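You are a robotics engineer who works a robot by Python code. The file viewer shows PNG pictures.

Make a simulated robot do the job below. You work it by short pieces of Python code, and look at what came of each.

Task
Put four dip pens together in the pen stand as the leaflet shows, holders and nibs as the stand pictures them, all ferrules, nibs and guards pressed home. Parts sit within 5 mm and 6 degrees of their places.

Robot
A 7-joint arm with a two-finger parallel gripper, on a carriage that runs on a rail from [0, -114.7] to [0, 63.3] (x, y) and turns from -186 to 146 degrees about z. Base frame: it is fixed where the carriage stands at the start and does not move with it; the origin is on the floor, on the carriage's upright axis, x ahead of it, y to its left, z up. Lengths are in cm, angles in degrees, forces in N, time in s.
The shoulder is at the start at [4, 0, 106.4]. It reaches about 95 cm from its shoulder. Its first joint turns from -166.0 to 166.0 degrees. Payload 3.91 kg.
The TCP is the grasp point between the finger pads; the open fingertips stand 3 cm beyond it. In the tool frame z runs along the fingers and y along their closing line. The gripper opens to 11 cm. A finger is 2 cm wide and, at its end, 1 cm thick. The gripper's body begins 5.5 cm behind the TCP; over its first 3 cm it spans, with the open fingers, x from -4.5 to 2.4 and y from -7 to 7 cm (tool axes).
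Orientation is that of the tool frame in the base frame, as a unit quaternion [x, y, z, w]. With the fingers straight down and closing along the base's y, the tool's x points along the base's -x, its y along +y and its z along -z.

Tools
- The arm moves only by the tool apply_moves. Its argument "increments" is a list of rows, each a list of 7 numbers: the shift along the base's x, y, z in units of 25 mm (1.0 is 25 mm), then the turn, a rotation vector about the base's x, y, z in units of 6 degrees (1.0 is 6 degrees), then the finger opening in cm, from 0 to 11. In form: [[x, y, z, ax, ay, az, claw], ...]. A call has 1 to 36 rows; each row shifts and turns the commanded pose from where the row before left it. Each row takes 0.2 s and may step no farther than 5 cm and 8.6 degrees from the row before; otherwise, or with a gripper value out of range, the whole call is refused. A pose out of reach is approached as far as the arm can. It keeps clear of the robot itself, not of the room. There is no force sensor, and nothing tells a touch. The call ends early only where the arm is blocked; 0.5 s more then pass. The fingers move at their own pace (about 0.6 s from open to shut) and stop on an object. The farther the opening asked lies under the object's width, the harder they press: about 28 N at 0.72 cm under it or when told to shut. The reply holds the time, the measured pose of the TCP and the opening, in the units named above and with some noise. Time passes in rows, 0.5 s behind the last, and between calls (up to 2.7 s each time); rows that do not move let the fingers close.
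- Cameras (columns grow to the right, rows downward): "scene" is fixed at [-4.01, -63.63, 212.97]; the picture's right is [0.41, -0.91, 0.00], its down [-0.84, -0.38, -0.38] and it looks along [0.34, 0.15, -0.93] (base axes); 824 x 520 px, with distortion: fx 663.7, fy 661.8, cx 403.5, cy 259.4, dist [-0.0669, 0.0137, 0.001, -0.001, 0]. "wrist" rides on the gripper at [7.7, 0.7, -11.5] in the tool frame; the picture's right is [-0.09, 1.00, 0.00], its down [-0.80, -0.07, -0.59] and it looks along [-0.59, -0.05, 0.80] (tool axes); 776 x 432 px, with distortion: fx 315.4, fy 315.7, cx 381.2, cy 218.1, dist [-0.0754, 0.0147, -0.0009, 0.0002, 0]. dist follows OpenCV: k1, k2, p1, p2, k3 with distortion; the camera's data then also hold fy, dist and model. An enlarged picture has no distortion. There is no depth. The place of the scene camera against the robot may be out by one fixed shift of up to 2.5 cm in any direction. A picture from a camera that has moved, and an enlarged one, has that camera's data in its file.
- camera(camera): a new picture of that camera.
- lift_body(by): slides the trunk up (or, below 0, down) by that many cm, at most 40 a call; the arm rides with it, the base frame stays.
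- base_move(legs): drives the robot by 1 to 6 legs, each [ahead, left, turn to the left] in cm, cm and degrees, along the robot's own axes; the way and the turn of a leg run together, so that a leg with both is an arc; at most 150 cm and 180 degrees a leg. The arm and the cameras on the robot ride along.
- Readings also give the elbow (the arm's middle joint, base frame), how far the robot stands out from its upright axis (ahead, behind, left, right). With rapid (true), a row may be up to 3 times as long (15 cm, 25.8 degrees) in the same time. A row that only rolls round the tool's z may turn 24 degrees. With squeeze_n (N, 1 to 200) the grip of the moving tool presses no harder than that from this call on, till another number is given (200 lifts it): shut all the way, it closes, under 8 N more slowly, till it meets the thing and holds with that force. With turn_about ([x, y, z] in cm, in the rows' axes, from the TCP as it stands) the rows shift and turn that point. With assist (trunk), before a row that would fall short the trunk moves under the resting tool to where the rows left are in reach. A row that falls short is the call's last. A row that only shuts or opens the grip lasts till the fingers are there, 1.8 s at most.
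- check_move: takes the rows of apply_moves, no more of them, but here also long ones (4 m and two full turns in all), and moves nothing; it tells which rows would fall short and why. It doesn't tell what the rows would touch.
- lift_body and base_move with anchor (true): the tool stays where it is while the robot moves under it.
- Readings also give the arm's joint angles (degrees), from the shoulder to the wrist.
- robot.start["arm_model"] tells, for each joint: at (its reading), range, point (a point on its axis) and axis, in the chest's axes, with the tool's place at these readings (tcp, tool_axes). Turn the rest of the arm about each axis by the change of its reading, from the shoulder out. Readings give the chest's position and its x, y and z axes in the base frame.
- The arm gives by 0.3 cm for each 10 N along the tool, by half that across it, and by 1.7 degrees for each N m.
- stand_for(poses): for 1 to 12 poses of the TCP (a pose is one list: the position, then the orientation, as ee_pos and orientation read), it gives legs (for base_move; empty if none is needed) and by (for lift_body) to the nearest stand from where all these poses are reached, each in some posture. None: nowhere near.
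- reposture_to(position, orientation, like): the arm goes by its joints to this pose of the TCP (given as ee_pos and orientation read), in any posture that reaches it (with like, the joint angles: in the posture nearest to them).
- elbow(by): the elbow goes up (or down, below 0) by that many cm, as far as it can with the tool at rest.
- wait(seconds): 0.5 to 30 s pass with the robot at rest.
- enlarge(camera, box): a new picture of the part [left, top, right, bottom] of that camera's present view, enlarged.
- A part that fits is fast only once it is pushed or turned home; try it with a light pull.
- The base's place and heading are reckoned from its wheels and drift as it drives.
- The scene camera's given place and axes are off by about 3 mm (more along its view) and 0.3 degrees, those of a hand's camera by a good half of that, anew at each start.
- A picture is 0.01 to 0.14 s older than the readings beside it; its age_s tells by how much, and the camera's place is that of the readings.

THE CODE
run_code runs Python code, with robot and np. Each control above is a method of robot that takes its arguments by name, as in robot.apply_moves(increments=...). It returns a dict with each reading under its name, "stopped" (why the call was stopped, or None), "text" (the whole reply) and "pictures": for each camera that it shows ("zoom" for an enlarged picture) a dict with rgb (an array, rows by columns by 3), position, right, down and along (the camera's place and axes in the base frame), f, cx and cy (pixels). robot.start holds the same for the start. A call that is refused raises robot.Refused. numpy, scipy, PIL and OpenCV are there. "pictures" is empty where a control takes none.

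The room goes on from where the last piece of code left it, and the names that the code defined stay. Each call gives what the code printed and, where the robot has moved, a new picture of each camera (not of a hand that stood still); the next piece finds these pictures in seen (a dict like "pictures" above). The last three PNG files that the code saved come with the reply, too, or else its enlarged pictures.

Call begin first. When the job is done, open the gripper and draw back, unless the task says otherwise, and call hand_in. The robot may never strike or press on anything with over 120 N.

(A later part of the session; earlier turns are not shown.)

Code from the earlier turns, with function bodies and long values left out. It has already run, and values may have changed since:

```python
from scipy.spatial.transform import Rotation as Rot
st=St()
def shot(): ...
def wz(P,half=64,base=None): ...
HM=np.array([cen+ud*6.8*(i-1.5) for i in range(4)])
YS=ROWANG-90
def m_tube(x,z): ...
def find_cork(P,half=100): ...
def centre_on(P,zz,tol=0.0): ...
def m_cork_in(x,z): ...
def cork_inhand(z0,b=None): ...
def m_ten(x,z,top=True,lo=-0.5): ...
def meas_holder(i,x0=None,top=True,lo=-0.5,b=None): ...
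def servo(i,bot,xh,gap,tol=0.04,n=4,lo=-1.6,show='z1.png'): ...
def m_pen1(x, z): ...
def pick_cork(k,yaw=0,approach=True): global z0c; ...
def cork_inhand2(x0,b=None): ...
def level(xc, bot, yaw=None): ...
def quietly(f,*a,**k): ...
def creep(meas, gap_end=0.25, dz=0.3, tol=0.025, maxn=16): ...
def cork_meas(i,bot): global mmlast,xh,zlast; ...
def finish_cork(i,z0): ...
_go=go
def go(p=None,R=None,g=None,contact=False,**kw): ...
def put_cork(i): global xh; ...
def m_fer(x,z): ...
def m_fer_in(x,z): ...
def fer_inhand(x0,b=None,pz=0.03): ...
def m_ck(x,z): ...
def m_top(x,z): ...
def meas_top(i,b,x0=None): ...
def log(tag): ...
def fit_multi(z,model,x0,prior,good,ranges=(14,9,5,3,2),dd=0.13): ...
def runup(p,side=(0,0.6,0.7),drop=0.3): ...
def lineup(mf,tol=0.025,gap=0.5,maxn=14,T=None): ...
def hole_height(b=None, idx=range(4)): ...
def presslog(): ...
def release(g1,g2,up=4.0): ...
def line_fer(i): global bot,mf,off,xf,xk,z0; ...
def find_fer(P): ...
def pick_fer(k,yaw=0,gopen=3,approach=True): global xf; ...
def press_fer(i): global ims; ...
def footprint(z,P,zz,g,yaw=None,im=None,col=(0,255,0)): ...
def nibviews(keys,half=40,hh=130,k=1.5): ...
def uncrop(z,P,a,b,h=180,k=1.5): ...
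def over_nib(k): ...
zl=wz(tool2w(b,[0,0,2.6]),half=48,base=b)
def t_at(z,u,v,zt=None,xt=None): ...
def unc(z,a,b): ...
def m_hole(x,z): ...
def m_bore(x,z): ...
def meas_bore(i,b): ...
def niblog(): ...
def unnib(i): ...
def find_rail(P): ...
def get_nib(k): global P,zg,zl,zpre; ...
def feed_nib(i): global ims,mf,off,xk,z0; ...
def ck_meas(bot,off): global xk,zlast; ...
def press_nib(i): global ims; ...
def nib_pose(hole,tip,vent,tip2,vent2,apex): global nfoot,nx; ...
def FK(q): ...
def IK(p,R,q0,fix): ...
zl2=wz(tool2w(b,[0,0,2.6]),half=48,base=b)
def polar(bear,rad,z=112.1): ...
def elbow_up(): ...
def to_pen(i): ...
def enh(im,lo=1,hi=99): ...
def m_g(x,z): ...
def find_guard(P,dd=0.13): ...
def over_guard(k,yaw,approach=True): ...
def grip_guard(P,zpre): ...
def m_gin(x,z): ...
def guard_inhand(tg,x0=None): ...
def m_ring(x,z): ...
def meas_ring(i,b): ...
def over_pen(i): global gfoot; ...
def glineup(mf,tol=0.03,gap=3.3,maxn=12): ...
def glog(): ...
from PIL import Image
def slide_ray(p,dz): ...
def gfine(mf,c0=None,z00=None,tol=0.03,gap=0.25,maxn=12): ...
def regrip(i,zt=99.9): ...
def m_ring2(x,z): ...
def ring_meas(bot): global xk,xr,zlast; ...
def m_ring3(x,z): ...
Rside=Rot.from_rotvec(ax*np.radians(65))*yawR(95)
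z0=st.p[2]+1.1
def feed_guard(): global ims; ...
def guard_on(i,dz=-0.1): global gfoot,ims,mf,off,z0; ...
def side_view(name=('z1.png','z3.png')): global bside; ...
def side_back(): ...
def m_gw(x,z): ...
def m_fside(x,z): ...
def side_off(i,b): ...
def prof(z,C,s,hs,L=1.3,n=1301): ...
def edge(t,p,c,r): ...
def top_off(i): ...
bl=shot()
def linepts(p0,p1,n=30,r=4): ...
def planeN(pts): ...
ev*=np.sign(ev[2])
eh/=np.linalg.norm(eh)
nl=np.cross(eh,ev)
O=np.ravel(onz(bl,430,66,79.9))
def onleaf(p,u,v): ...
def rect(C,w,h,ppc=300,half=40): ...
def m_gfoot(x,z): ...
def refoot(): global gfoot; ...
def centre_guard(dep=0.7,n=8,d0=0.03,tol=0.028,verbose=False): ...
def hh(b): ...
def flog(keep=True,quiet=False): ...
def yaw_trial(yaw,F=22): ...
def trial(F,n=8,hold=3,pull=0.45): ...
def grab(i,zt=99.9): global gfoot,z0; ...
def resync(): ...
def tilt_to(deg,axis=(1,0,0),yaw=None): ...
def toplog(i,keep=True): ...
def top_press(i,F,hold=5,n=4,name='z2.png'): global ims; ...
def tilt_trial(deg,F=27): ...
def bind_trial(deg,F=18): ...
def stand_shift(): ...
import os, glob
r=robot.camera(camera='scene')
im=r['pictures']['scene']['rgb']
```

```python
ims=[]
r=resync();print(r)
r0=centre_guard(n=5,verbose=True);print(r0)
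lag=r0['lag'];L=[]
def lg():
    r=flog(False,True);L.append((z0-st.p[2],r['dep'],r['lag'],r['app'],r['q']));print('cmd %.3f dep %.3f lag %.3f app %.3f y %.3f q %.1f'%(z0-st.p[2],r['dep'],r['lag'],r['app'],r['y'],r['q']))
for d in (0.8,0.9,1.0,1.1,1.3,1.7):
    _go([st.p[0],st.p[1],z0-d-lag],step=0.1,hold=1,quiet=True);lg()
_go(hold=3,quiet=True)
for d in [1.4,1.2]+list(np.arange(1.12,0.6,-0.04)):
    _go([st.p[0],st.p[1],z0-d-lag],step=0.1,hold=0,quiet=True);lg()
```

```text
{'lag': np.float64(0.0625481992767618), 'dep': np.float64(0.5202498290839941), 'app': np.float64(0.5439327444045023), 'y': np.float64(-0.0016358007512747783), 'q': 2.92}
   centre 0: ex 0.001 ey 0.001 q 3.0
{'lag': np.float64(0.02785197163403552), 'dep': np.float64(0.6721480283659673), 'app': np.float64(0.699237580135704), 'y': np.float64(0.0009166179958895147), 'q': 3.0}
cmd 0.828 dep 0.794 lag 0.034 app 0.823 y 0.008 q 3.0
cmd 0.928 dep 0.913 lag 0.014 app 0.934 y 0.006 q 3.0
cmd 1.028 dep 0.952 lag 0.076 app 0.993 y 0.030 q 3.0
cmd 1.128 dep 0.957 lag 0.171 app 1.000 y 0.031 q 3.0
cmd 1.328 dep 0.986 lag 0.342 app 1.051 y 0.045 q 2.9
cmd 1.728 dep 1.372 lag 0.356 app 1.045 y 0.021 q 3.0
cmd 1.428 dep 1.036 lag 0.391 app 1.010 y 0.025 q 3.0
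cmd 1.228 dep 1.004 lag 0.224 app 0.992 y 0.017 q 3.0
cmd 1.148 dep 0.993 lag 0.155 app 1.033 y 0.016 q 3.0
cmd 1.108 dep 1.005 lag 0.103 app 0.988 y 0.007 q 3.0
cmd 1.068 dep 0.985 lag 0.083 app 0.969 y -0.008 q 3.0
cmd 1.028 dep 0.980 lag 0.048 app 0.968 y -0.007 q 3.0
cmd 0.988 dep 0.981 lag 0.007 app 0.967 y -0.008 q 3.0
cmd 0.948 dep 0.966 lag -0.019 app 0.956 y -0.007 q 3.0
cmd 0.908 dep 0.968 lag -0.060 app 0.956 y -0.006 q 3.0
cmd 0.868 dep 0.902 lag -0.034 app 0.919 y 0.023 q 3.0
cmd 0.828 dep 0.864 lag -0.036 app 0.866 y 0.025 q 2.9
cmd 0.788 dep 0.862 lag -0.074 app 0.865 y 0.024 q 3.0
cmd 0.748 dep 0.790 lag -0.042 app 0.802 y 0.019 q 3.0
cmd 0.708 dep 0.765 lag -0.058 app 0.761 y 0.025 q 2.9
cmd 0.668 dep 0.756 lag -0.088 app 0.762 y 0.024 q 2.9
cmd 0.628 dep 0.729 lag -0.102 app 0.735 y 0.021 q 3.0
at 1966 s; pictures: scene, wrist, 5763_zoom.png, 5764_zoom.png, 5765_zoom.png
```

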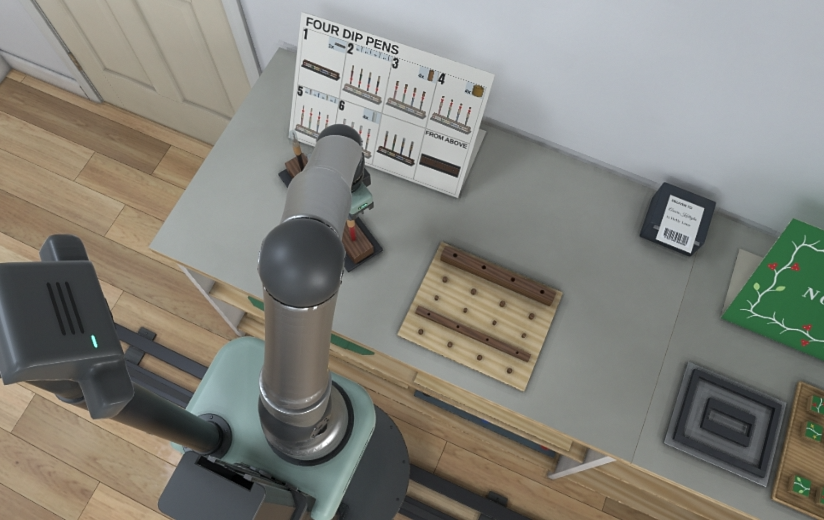

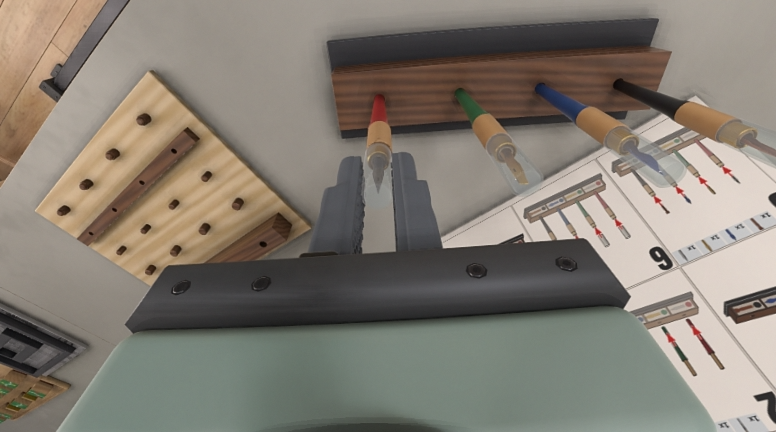

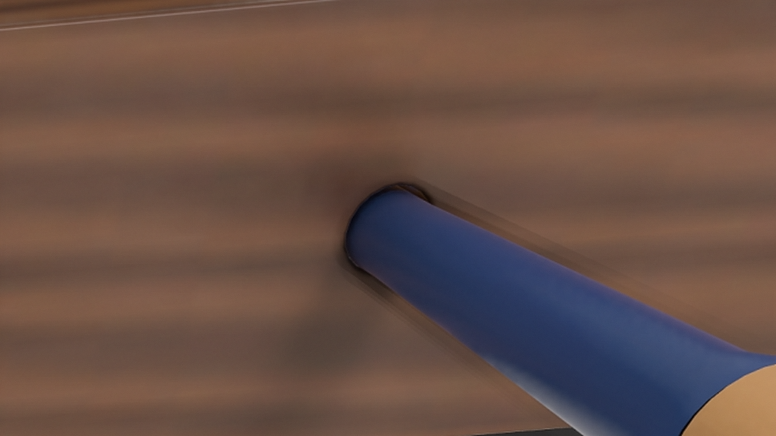

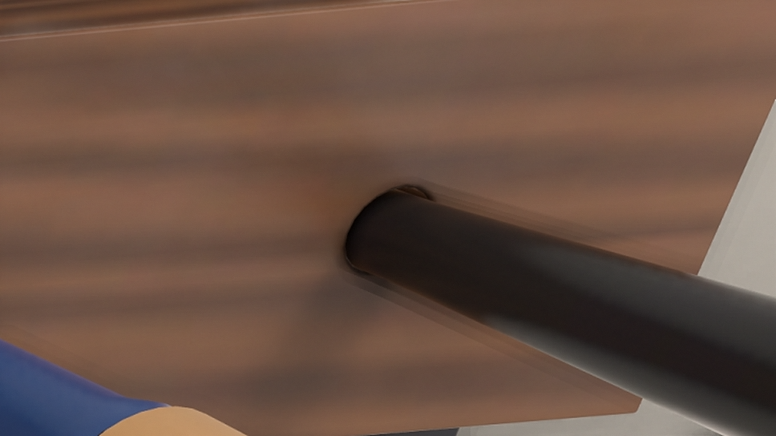

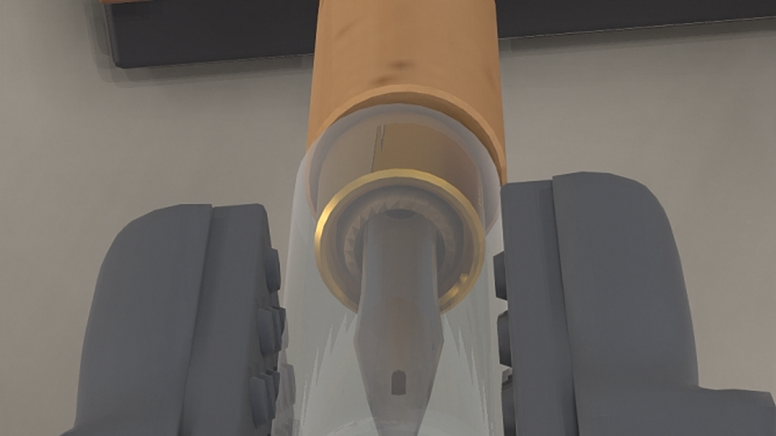

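```python
def lg(tag=''):
    r=flog(False,True);print('%s cmd %.3f dep %.3f lag %.3f app %.3f a-d %.3f y %.3f q %.1f'%(tag,z0-st.p[2],r['dep'],r['lag'],r['app'],r['app']-r['dep'],r['y'],r['q']));return r
Ty=st.R.apply([0,1,0]);Tx=st.R.apply([1,0,0])
def snap_test(by,bx=0,F=22):
    _go(st.p+by*Ty+bx*Tx,step=0.1,hold=1,quiet=True)
    _go([st.p[0],st.p[1],z0-0.8],step=0.1,hold=1,quiet=True);r=lg('free ');st.p=st.p+[0,0,r['lag']-0.03]
    _go([st.p[0],st.p[1],z0-1.06],step=0.1,hold=1,quiet=True);lg('touch')
    _go([st.p[0],st.p[1],z0-1.0-0.03*F],step=0.1,hold=3,quiet=True)
    for d in (1.25,1.1,1.03,0.97,0.92,0.87,0.8,0.7):
        _go([st.p[0],st.p[1],z0-d],step=0.1,quiet=True);lg('back ')
    print()
snap_test(+0.12)
snap_test(-0.24)
```

```text
free  cmd 0.800 dep 0.790 lag 0.010 app 0.815 a-d 0.025 y -0.028 q 3.0
touch cmd 1.060 dep 0.989 lag 0.071 app 1.012 a-d 0.023 y -0.020 q 3.0
back  cmd 1.250 dep 1.018 lag 0.232 app 1.038 a-d 0.020 y -0.026 q 3.0
back  cmd 1.100 dep 0.986 lag 0.114 app 1.040 a-d 0.054 y -0.019 q 3.0
back  cmd 1.030 dep 0.972 lag 0.058 app 1.023 a-d 0.051 y -0.022 q 3.0
back  cmd 0.970 dep 0.950 lag 0.020 app 0.992 a-d 0.043 y -0.035 q 3.0
back  cmd 0.920 dep 0.947 lag -0.027 app 0.993 a-d 0.045 y -0.028 q 3.0
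back  cmd 0.870 dep 0.866 lag 0.004 app 0.926 a-d 0.060 y -0.032 q 3.0
back  cmd 0.800 dep 0.836 lag -0.036 app 0.884 a-d 0.048 y -0.037 q 3.0
back  cmd 0.700 dep 0.702 lag -0.002 app 0.743 a-d 0.041 y -0.035 q 2.9

free  cmd 0.800 dep 0.790 lag 0.010 app 0.858 a-d 0.068 y 0.036 q 3.0
touch cmd 1.060 dep 0.956 lag 0.104 app 1.022 a-d 0.066 y 0.017 q 2.9
back  cmd 1.250 dep 1.021 lag 0.229 app 1.070 a-d 0.050 y 0.036 q 2.7
back  cmd 1.100 dep 0.978 lag 0.122 app 1.035 a-d 0.057 y 0.027 q 2.9
back  cmd 1.030 dep 0.970 lag 0.060 app 1.012 a-d 0.042 y 0.026 q 2.9
back  cmd 0.970 dep 0.959 lag 0.011 app 1.005 a-d 0.046 y 0.035 q 2.9
back  cmd 0.920 dep 0.962 lag -0.042 app 1.004 a-d 0.042 y 0.035 q 2.9
back  cmd 0.870 dep 0.875 lag -0.005 app 0.942 a-d 0.066 y 0.029 q 3.0
back  cmd 0.800 dep 0.838 lag -0.038 app 0.896 a-d 0.058 y 0.038 q 3.0
back  cmd 0.700 dep 0.695 lag 0.005 app 0.751 a-d 0.056 y 0.037 q 3.0
at 1983 s; pictures: scene, wrist, 5908_zoom.png, 5909_zoom.png, 5910_zoom.png
```

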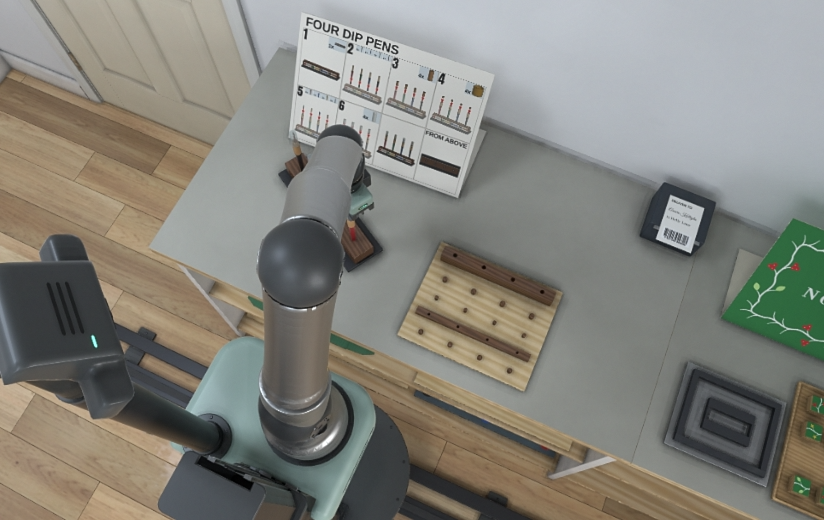

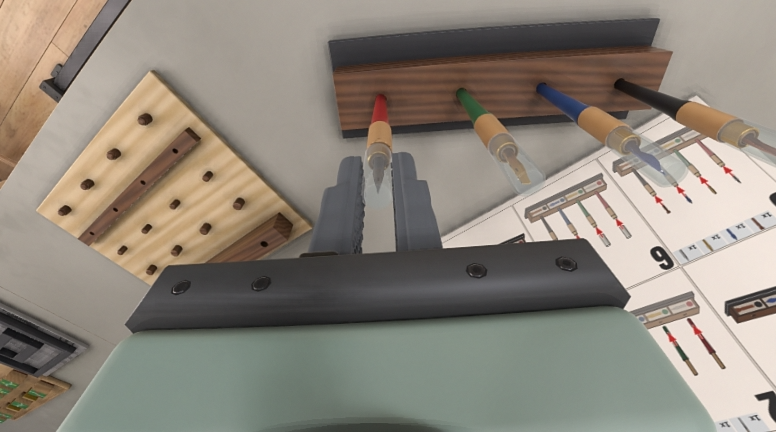

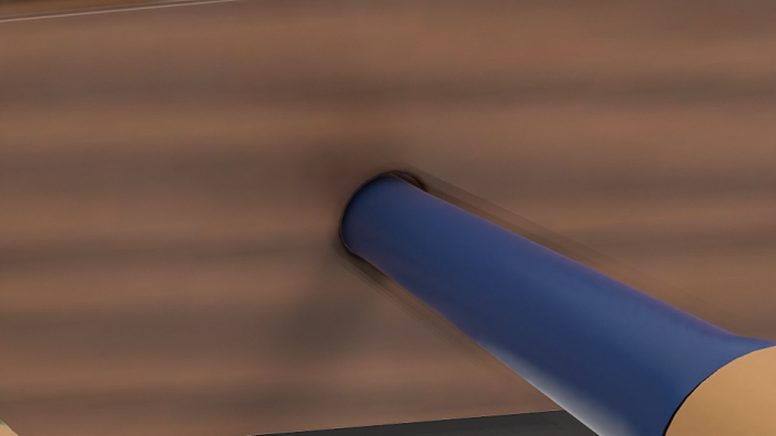

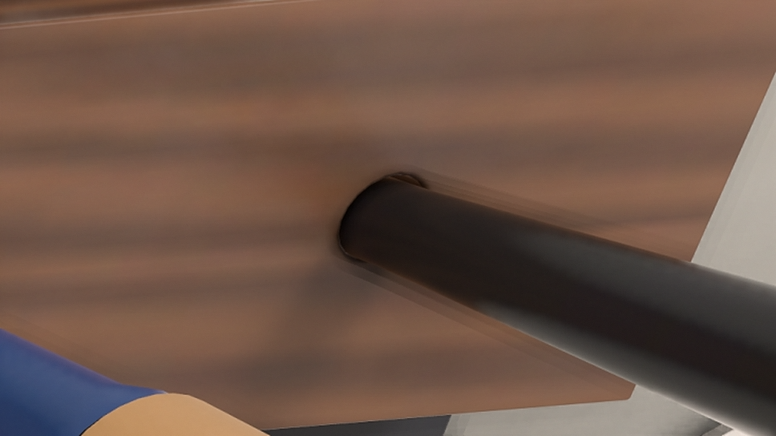

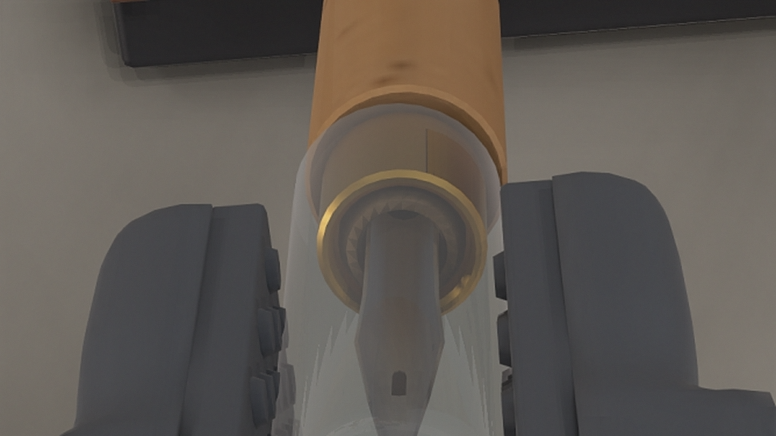

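```python
_go(st.p+0.1*Ty,step=0.1,hold=1,quiet=True)
r0=centre_guard(n=5,verbose=True);st.p=st.p+[0,0,r0['lag']-0.03]
for d in (0.9,1.1,1.3,1.5,1.7,1.9,1.5,1.1,0.7):
    _go([st.p[0],st.p[1],z0-d],step=0.1,hold=1,quiet=True);r=lg();
    print('     measured lag %.2f  w %.2f'%(st.last['ee_pos'][2]-st.p[2],st.last['gripper_width']))
```

```text
   centre 0: ex -0.005 ey 0.038 q 3.0
   centre 1: ex -0.009 ey 0.040 q 3.0
   centre 2: ex 0.021 ey -0.018 q 3.0
 cmd 0.900 dep 0.891 lag 0.009 app 0.879 a-d -0.013 y -0.000 q 3.0
     measured lag -0.00  w 1.39
 cmd 1.100 dep 0.969 lag 0.131 app 0.966 a-d -0.002 y 0.002 q 3.0
     measured lag 0.22  w 1.39
 cmd 1.300 dep 1.001 lag 0.299 app 0.980 a-d -0.021 y -0.011 q 3.0
     measured lag 0.38  w 1.39
 cmd 1.500 dep 1.043 lag 0.457 app 1.018 a-d -0.025 y 0.006 q 2.9
     measured lag 0.50  w 1.39
 cmd 1.700 dep 1.052 lag 0.648 app 1.039 a-d -0.013 y 0.016 q 3.0
     measured lag 0.69  w 1.39
 cmd 1.900 dep 1.417 lag 0.483 app 1.073 a-d -0.343 y 0.033 q 2.7
     measured lag 0.88  w 1.39
 cmd 1.500 dep 1.018 lag 0.482 app 1.052 a-d 0.034 y 0.032 q 2.9
     measured lag 0.51  w 1.38
 cmd 1.100 dep 0.976 lag 0.124 app 0.959 a-d -0.017 y -0.019 q 3.0
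     measured lag 0.16  w 1.38
 cmd 0.700 dep 0.722 lag -0.022 app 0.772 a-d 0.049 y 0.041 q 3.0
     measured lag -0.03  w 1.38
at 1995 s; pictures: scene, wrist, 5996_zoom.png, 5997_zoom.png, 5998_zoom.png
```

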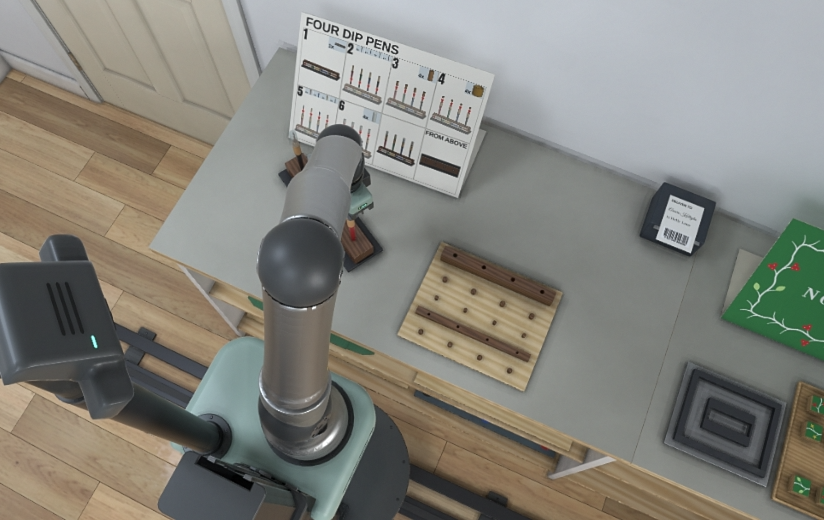

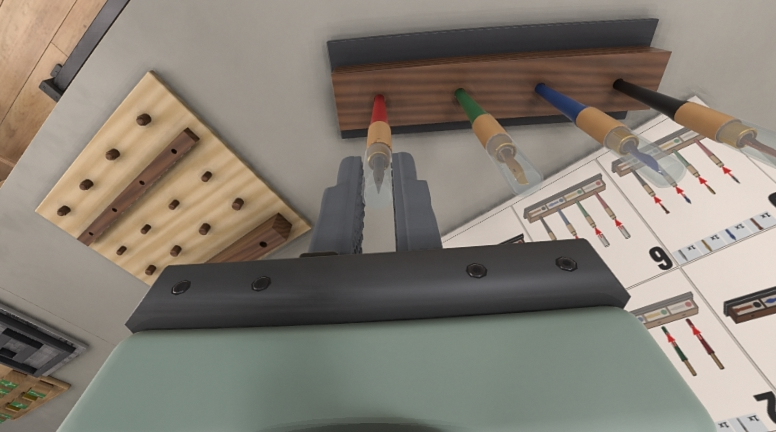

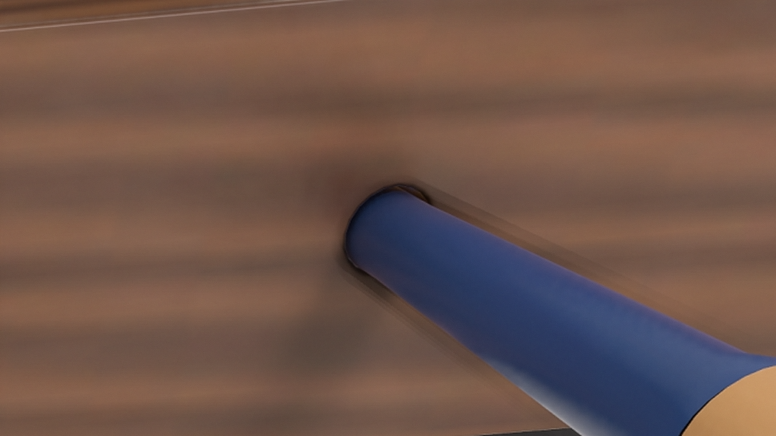

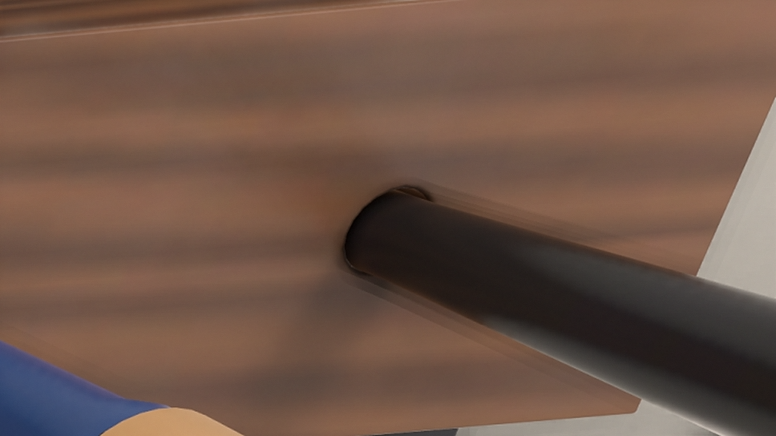

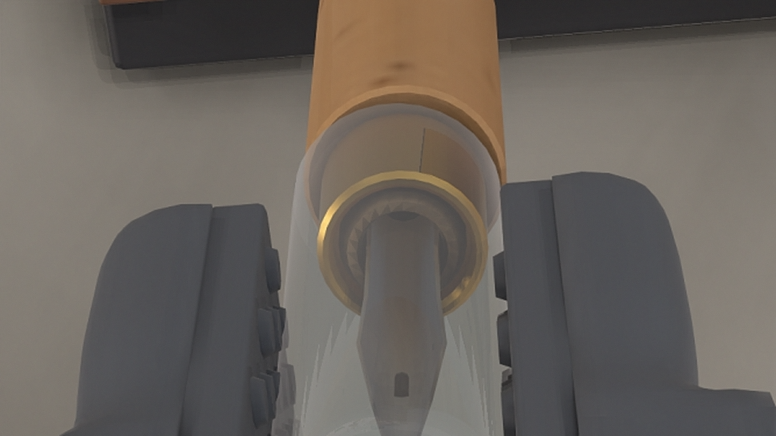

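```python
print(YS,st.last.keys());print(st.last['text'][:900])
print([ (round(j['at']),j['range']) for j in robot.start['arm_model']['joints']] if 'joints' in robot.start['arm_model'] else robot.start['arm_model'])
r0=centre_guard(n=3,verbose=True);st.p=st.p+[0,0,r0['lag']-0.03]
_go([st.p[0],st.p[1],z0-1.1],step=0.1,hold=2,quiet=True);lg()
release(2.2,3.4,4.5)
for k in range(6): go(hold=1,quiet=True)
side_view()
```

```text
-30.353000054845495 dict_keys(['stopped', 'text', 'clock', 'ee_pos', 'orientation', 'gripper_width', 'joint angles', 'elbow', "joints allow a turn about the tool's z of", 'trunk travel left (down, up)', 'robot x, y, heading', 'stands out', 'chest position', 'chest axes', 'pictures'])
clock: 1995.1
ee_pos: [41.9, -32.01, 100.14]
orientation: [0.262, 0.965, 0.0, -0.001]
gripper_width: 1.38
joint angles: [15.0, 12.2, 32.3, 123.6, -8.8, 46.5, 53.1]
elbow: [15.45, -42.94, 142.88]
joints allow a turn about the tool's z of: [120.0, -280.0]
trunk travel left (down, up): [-50.8, 8.2]
robot x, y, heading: [-0.1, -41.6, 0.2]
stands out: [47.6, 20.9, 126.1, 94.0]
chest position: [0.1, -41.82, 106.3]
chest axes: [[1.0, 0.0, 0.0], [0.0, 1.0, 0.0], [0.0, 0.0, 1.0]]
{'at': [56.93, 10.31, -38.67, 110.66, 7.39, 61.48, -98.71], 'range': [[-164.0, 164.0], [-84.0, 118.0], [-147.0, 147.0], [2.0, 147.0], [-164.0, 164.0], [-115.0, 115.0], [-172.0, 172.0]], 'point': [[4.0, 0.0, -16.0], [4.0, 0.0, 0.0], [5.11, -1.71, 11.22], [7.32, -9.42, 36.86], [6.0, -21.27, 34.65], [2.77, -42.53, 22.95], [2.78, -42.53, 15.95]], 'axis': [[0.0, 0.0, -1.0], [0.838, 0.5457, 0.0], [0.0977, -0.15, 0.9838], [0.9897, -0.089, -0.1119], [-0.1321, -0.8684, -0.4779], [0.9885, -0.151, 0.0011], [0.0012, 0.0003, -1.0]], 'slides': [False, False, False, False, False, False, False], 'tcp': [2.79, -42.52, 2.45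], 'tool_axes': [[-1.0, -0.0003, -0.0012], [-0.0003, 1.0, 0.0003], [0.0012, 0.0003, -1.0]]}
   centre 0: ex -0.011 ey 0.045 q 3.0
   centre 1: ex 0.007 ey -0.035 q 3.0
   centre 2: ex -0.010 ey 0.041 q 3.0
 cmd 1.100 dep 0.987 lag 0.113 app 0.969 a-d -0.018 y 0.022 q 3.0
t 2018.2 pos [44.0, -39.46, 97.43] err [0.   0.04 0.03] aerr [-0.09 -0.02  0.15] w 8.93 stop None
at 2018 s; pictures: scene, wrist, z1.png, z3.png
```

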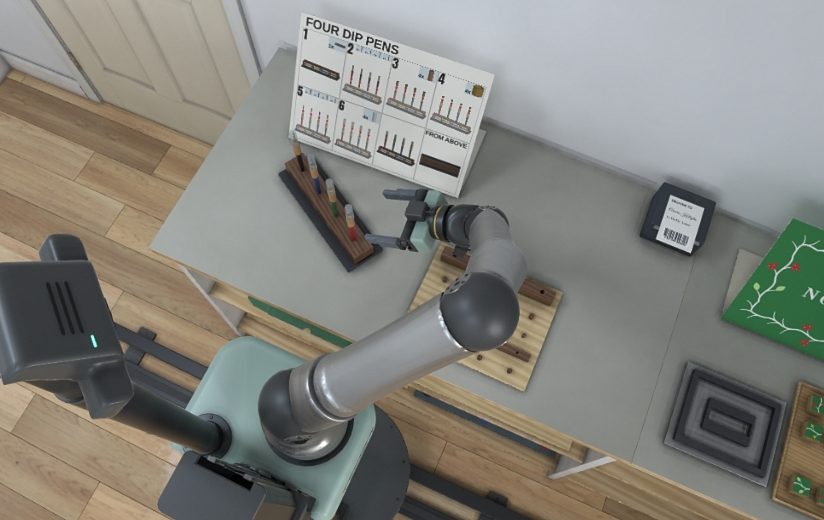

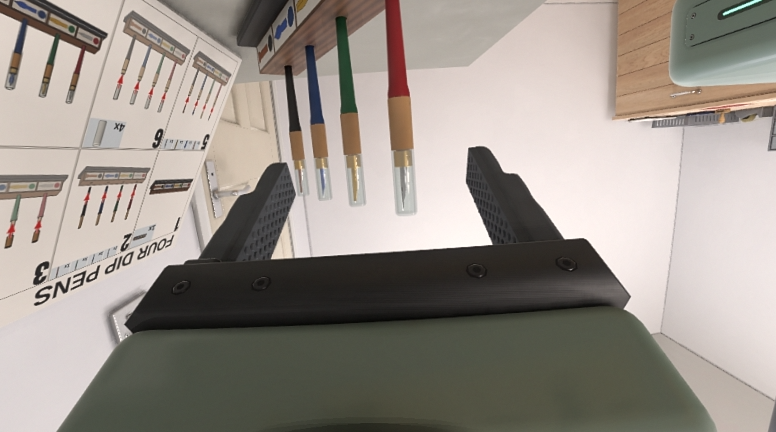

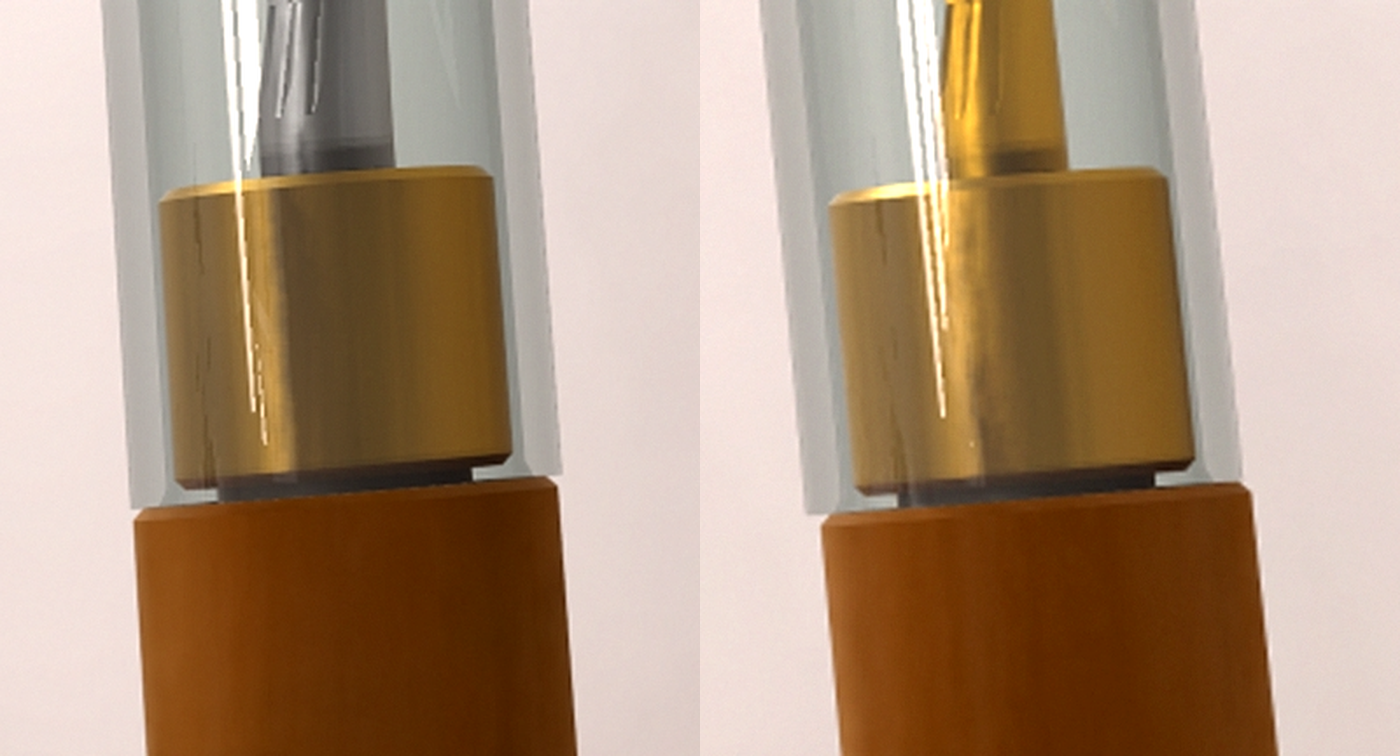

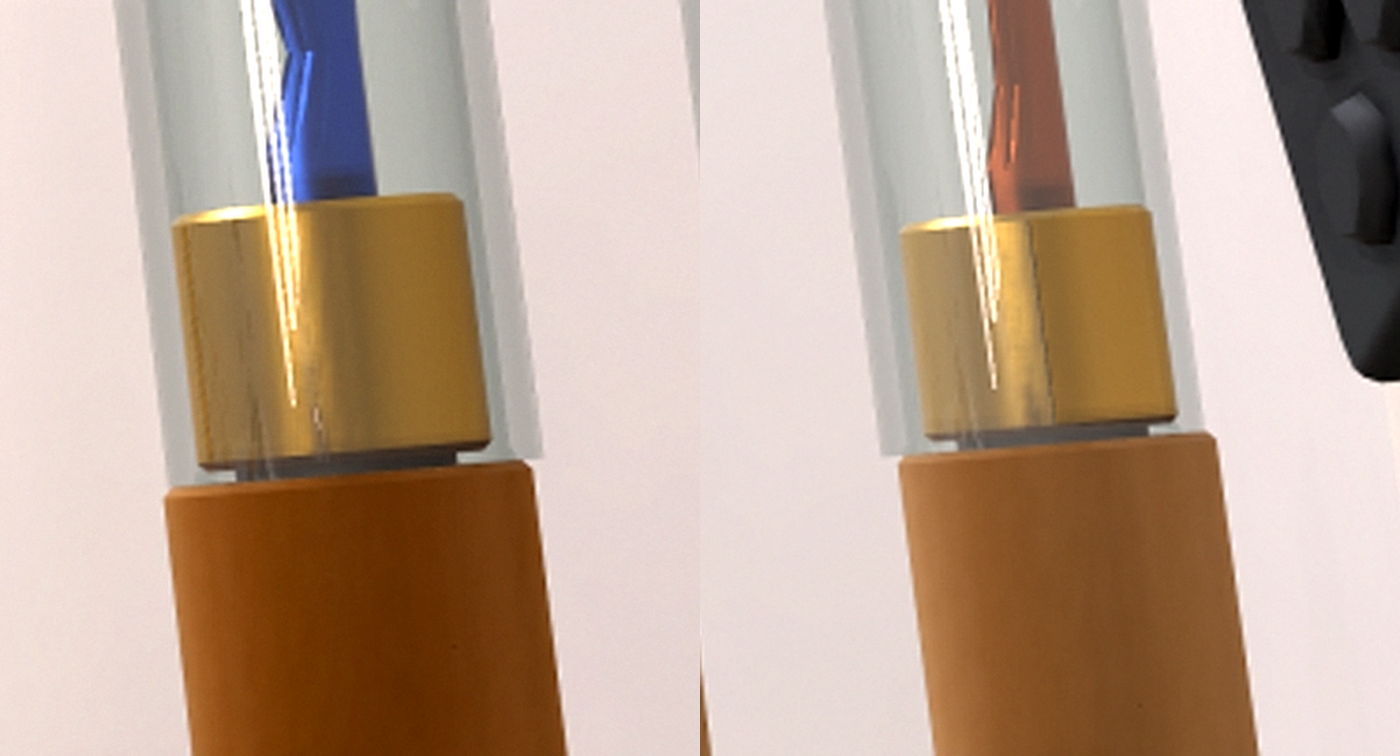

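```python
print(bl['tp'],bl['tR'].as_matrix().round(2),'\n',Rside.as_matrix().round(2),O,nl,eh,ev,st.p)
out=[]
for i in range(4):
    P=np.array([*HM[i][:2],97.3]);dist=np.linalg.norm(P-bside['position'])
    z=wz(P,half=int(round(80*21/dist)),base=bside)
    im=np.ascontiguousarray(enh(z['rgb'])[::-1,::-1]);h,w=im.shape[:2]
    out.append(np.array(Image.fromarray(im[:,w//2-100:w//2+100]).resize((400,872),Image.LANCZOS)))
Image.fromarray(np.hstack(out)).save('z1.png')
```

```text
[ 61.03  -40.458  91.887] [[-0.94 -0.    0.34]
 [-0.    1.    0.  ]
 [-0.34 -0.   -0.94]] 
 [[ 0.04 -1.   -0.08]
 [-0.42 -0.09  0.9 ]
 [-0.91  0.   -0.42]] [ 61.966 -36.653  79.9  ] [-0.852 -0.062  0.52 ] [ 0.072 -0.997 -0.001] [0.518 0.036 0.854] [ 44.    -39.496  97.403]
at 2018 s; pictures: z1.png
```

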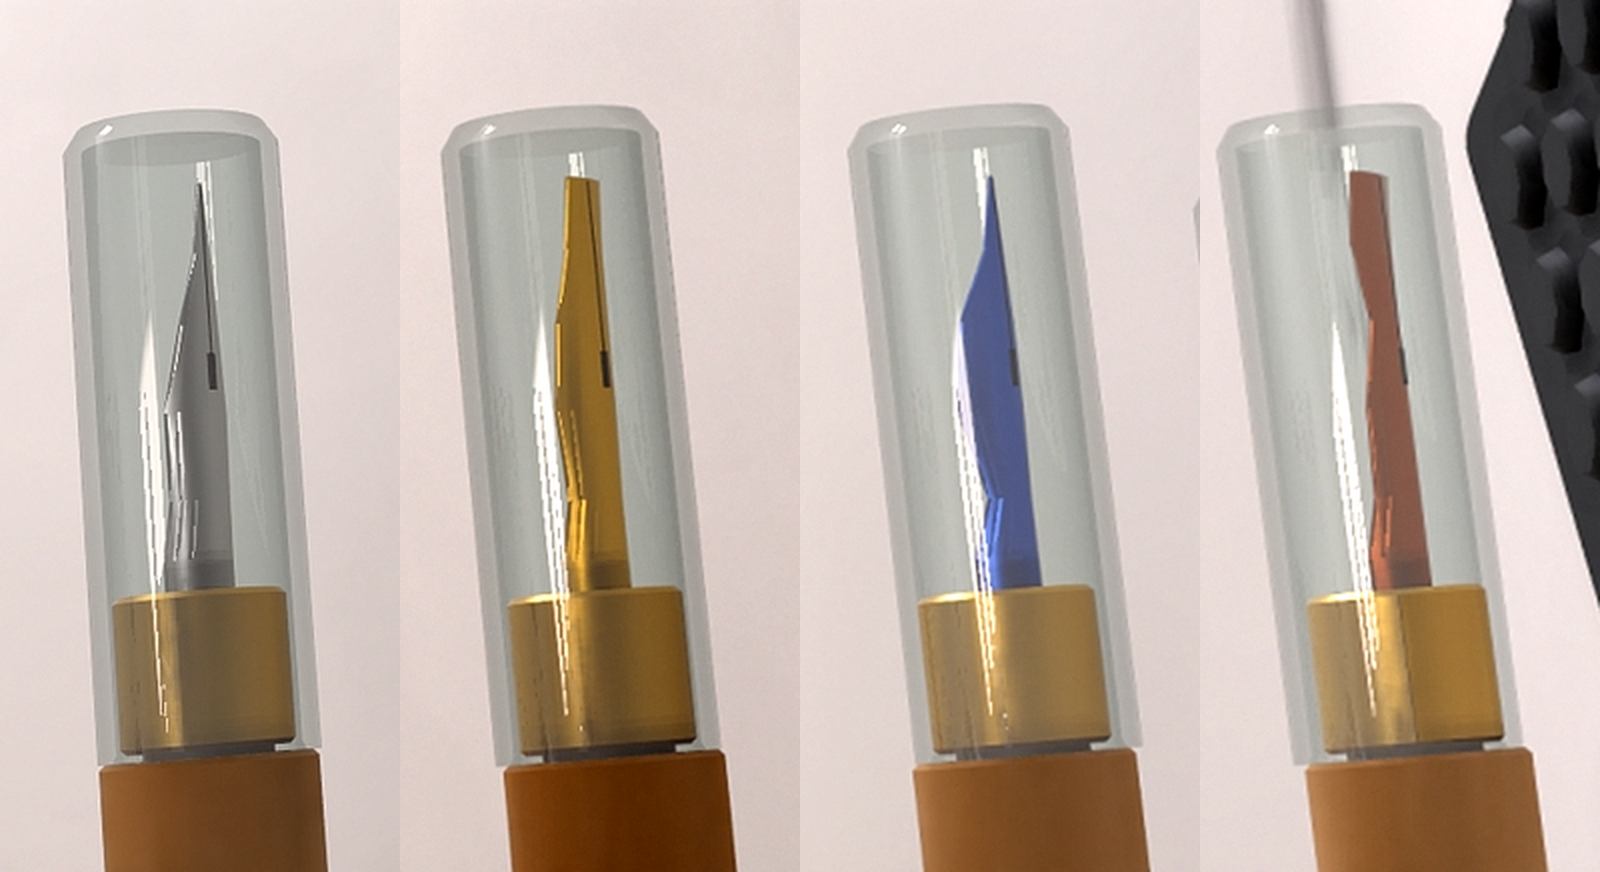

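```python
side_back()
Rl=Rot.from_matrix(np.array([[-np.cos(np.radians(20)),0,np.sin(np.radians(20))],[0,1,0],[-np.sin(np.radians(20)),0,-np.cos(np.radians(20))]]))
go([54,-42,108],Rl,g=7,quiet=True)
go([59,-42,97],step=2,quiet=True);go([61.0,-40.5,91.9],step=1.5,hold=3)
bl=shot();Image.fromarray(bl['rgb']).resize((1552,864),Image.LANCZOS).save('z1.png')
```

```text
t 2031.5 pos [60.97, -40.66, 92.02] err [-0.03 -0.16  0.12] aerr [ 0.    0.17 -0.01] w 7.04 stop None
at 2032 s; pictures: scene, wrist, z1.png
```

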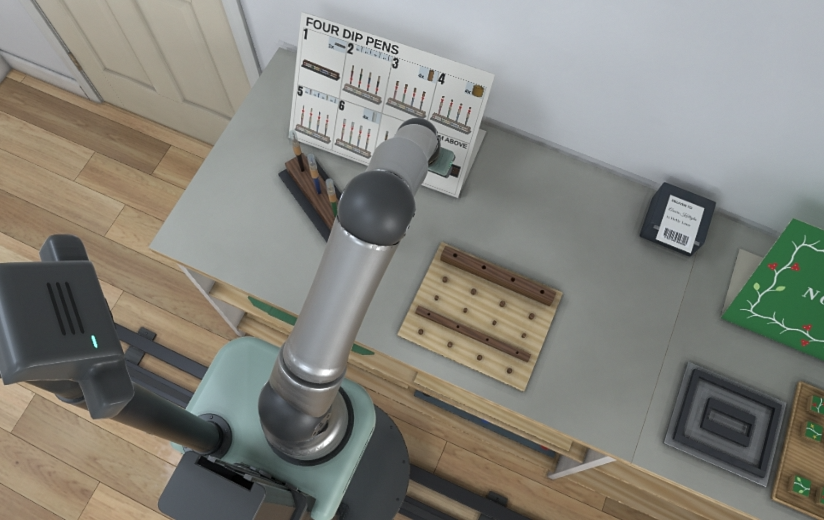

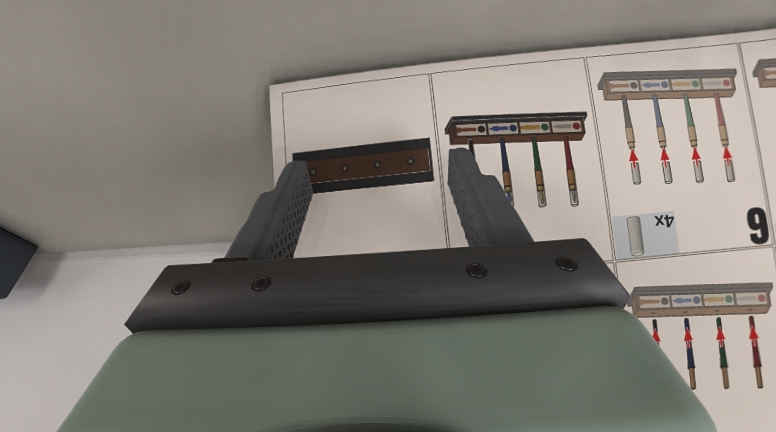

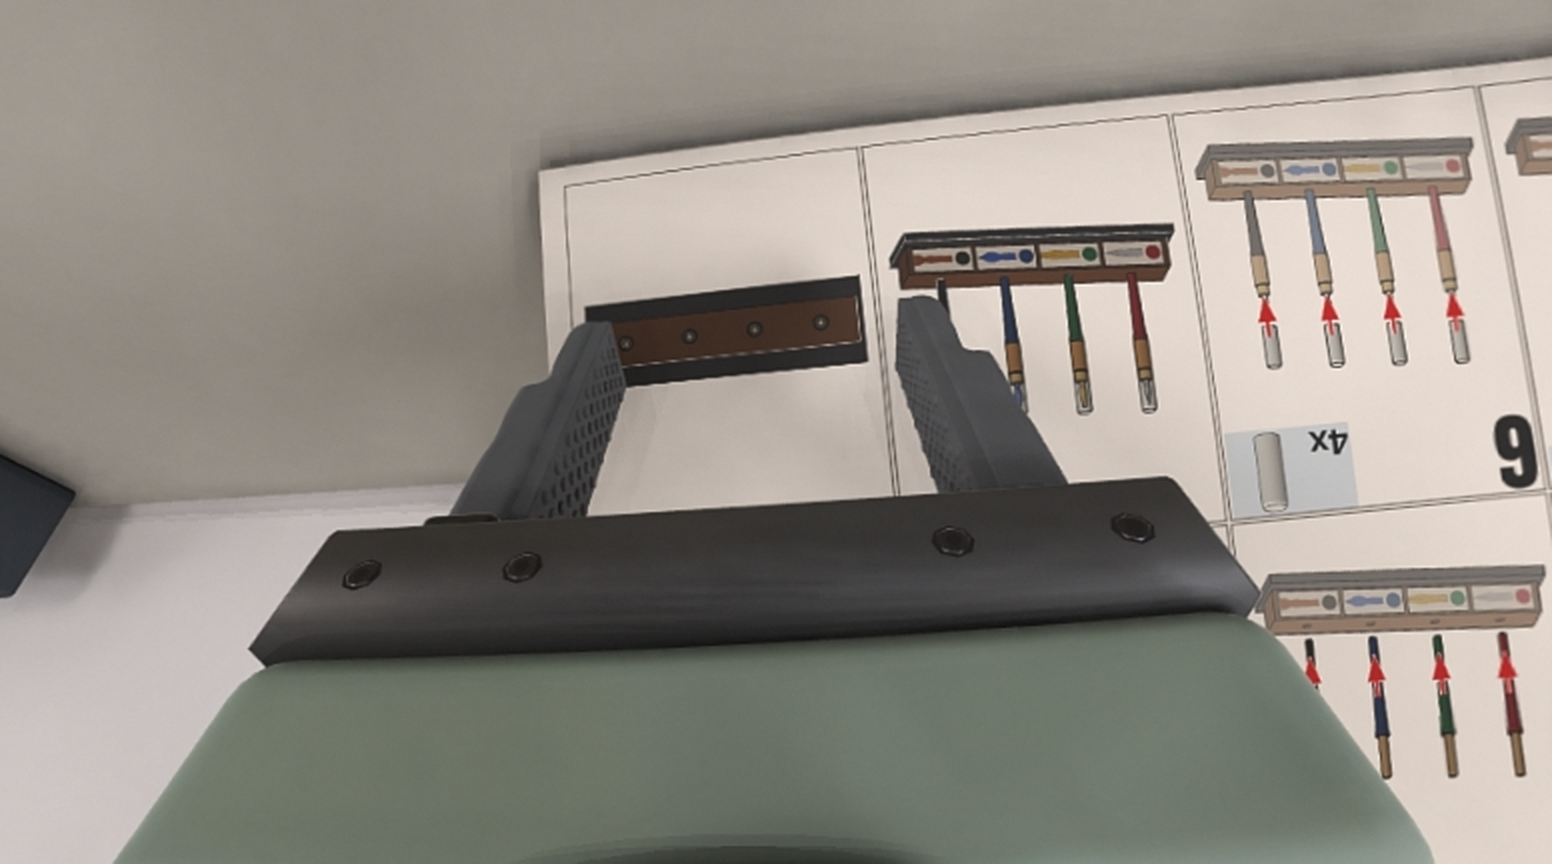

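```python
def big(im,s): return np.array(Image.fromarray(im).resize((int(im.shape[1]*s),int(im.shape[0]*s)),Image.LANCZOS))
C1=onleaf(bl,557,190);a=rect(C1,4.6,3.4,ppc=340,half=48);Image.fromarray(enh(a)).save('z1.png')
C2=onleaf(bl,393,163);a=rect(C2,4.4,2.0,ppc=360,half=40);Image.fromarray(enh(a)).save('z2.png')
C3=onleaf(bl,683,150);a=rect(C3,6,5,ppc=220,half=64);Image.fromarray(enh(a)).save('z3.png')
```

```text
at 2032 s; pictures: z1.png, z2.png, z3.png
```

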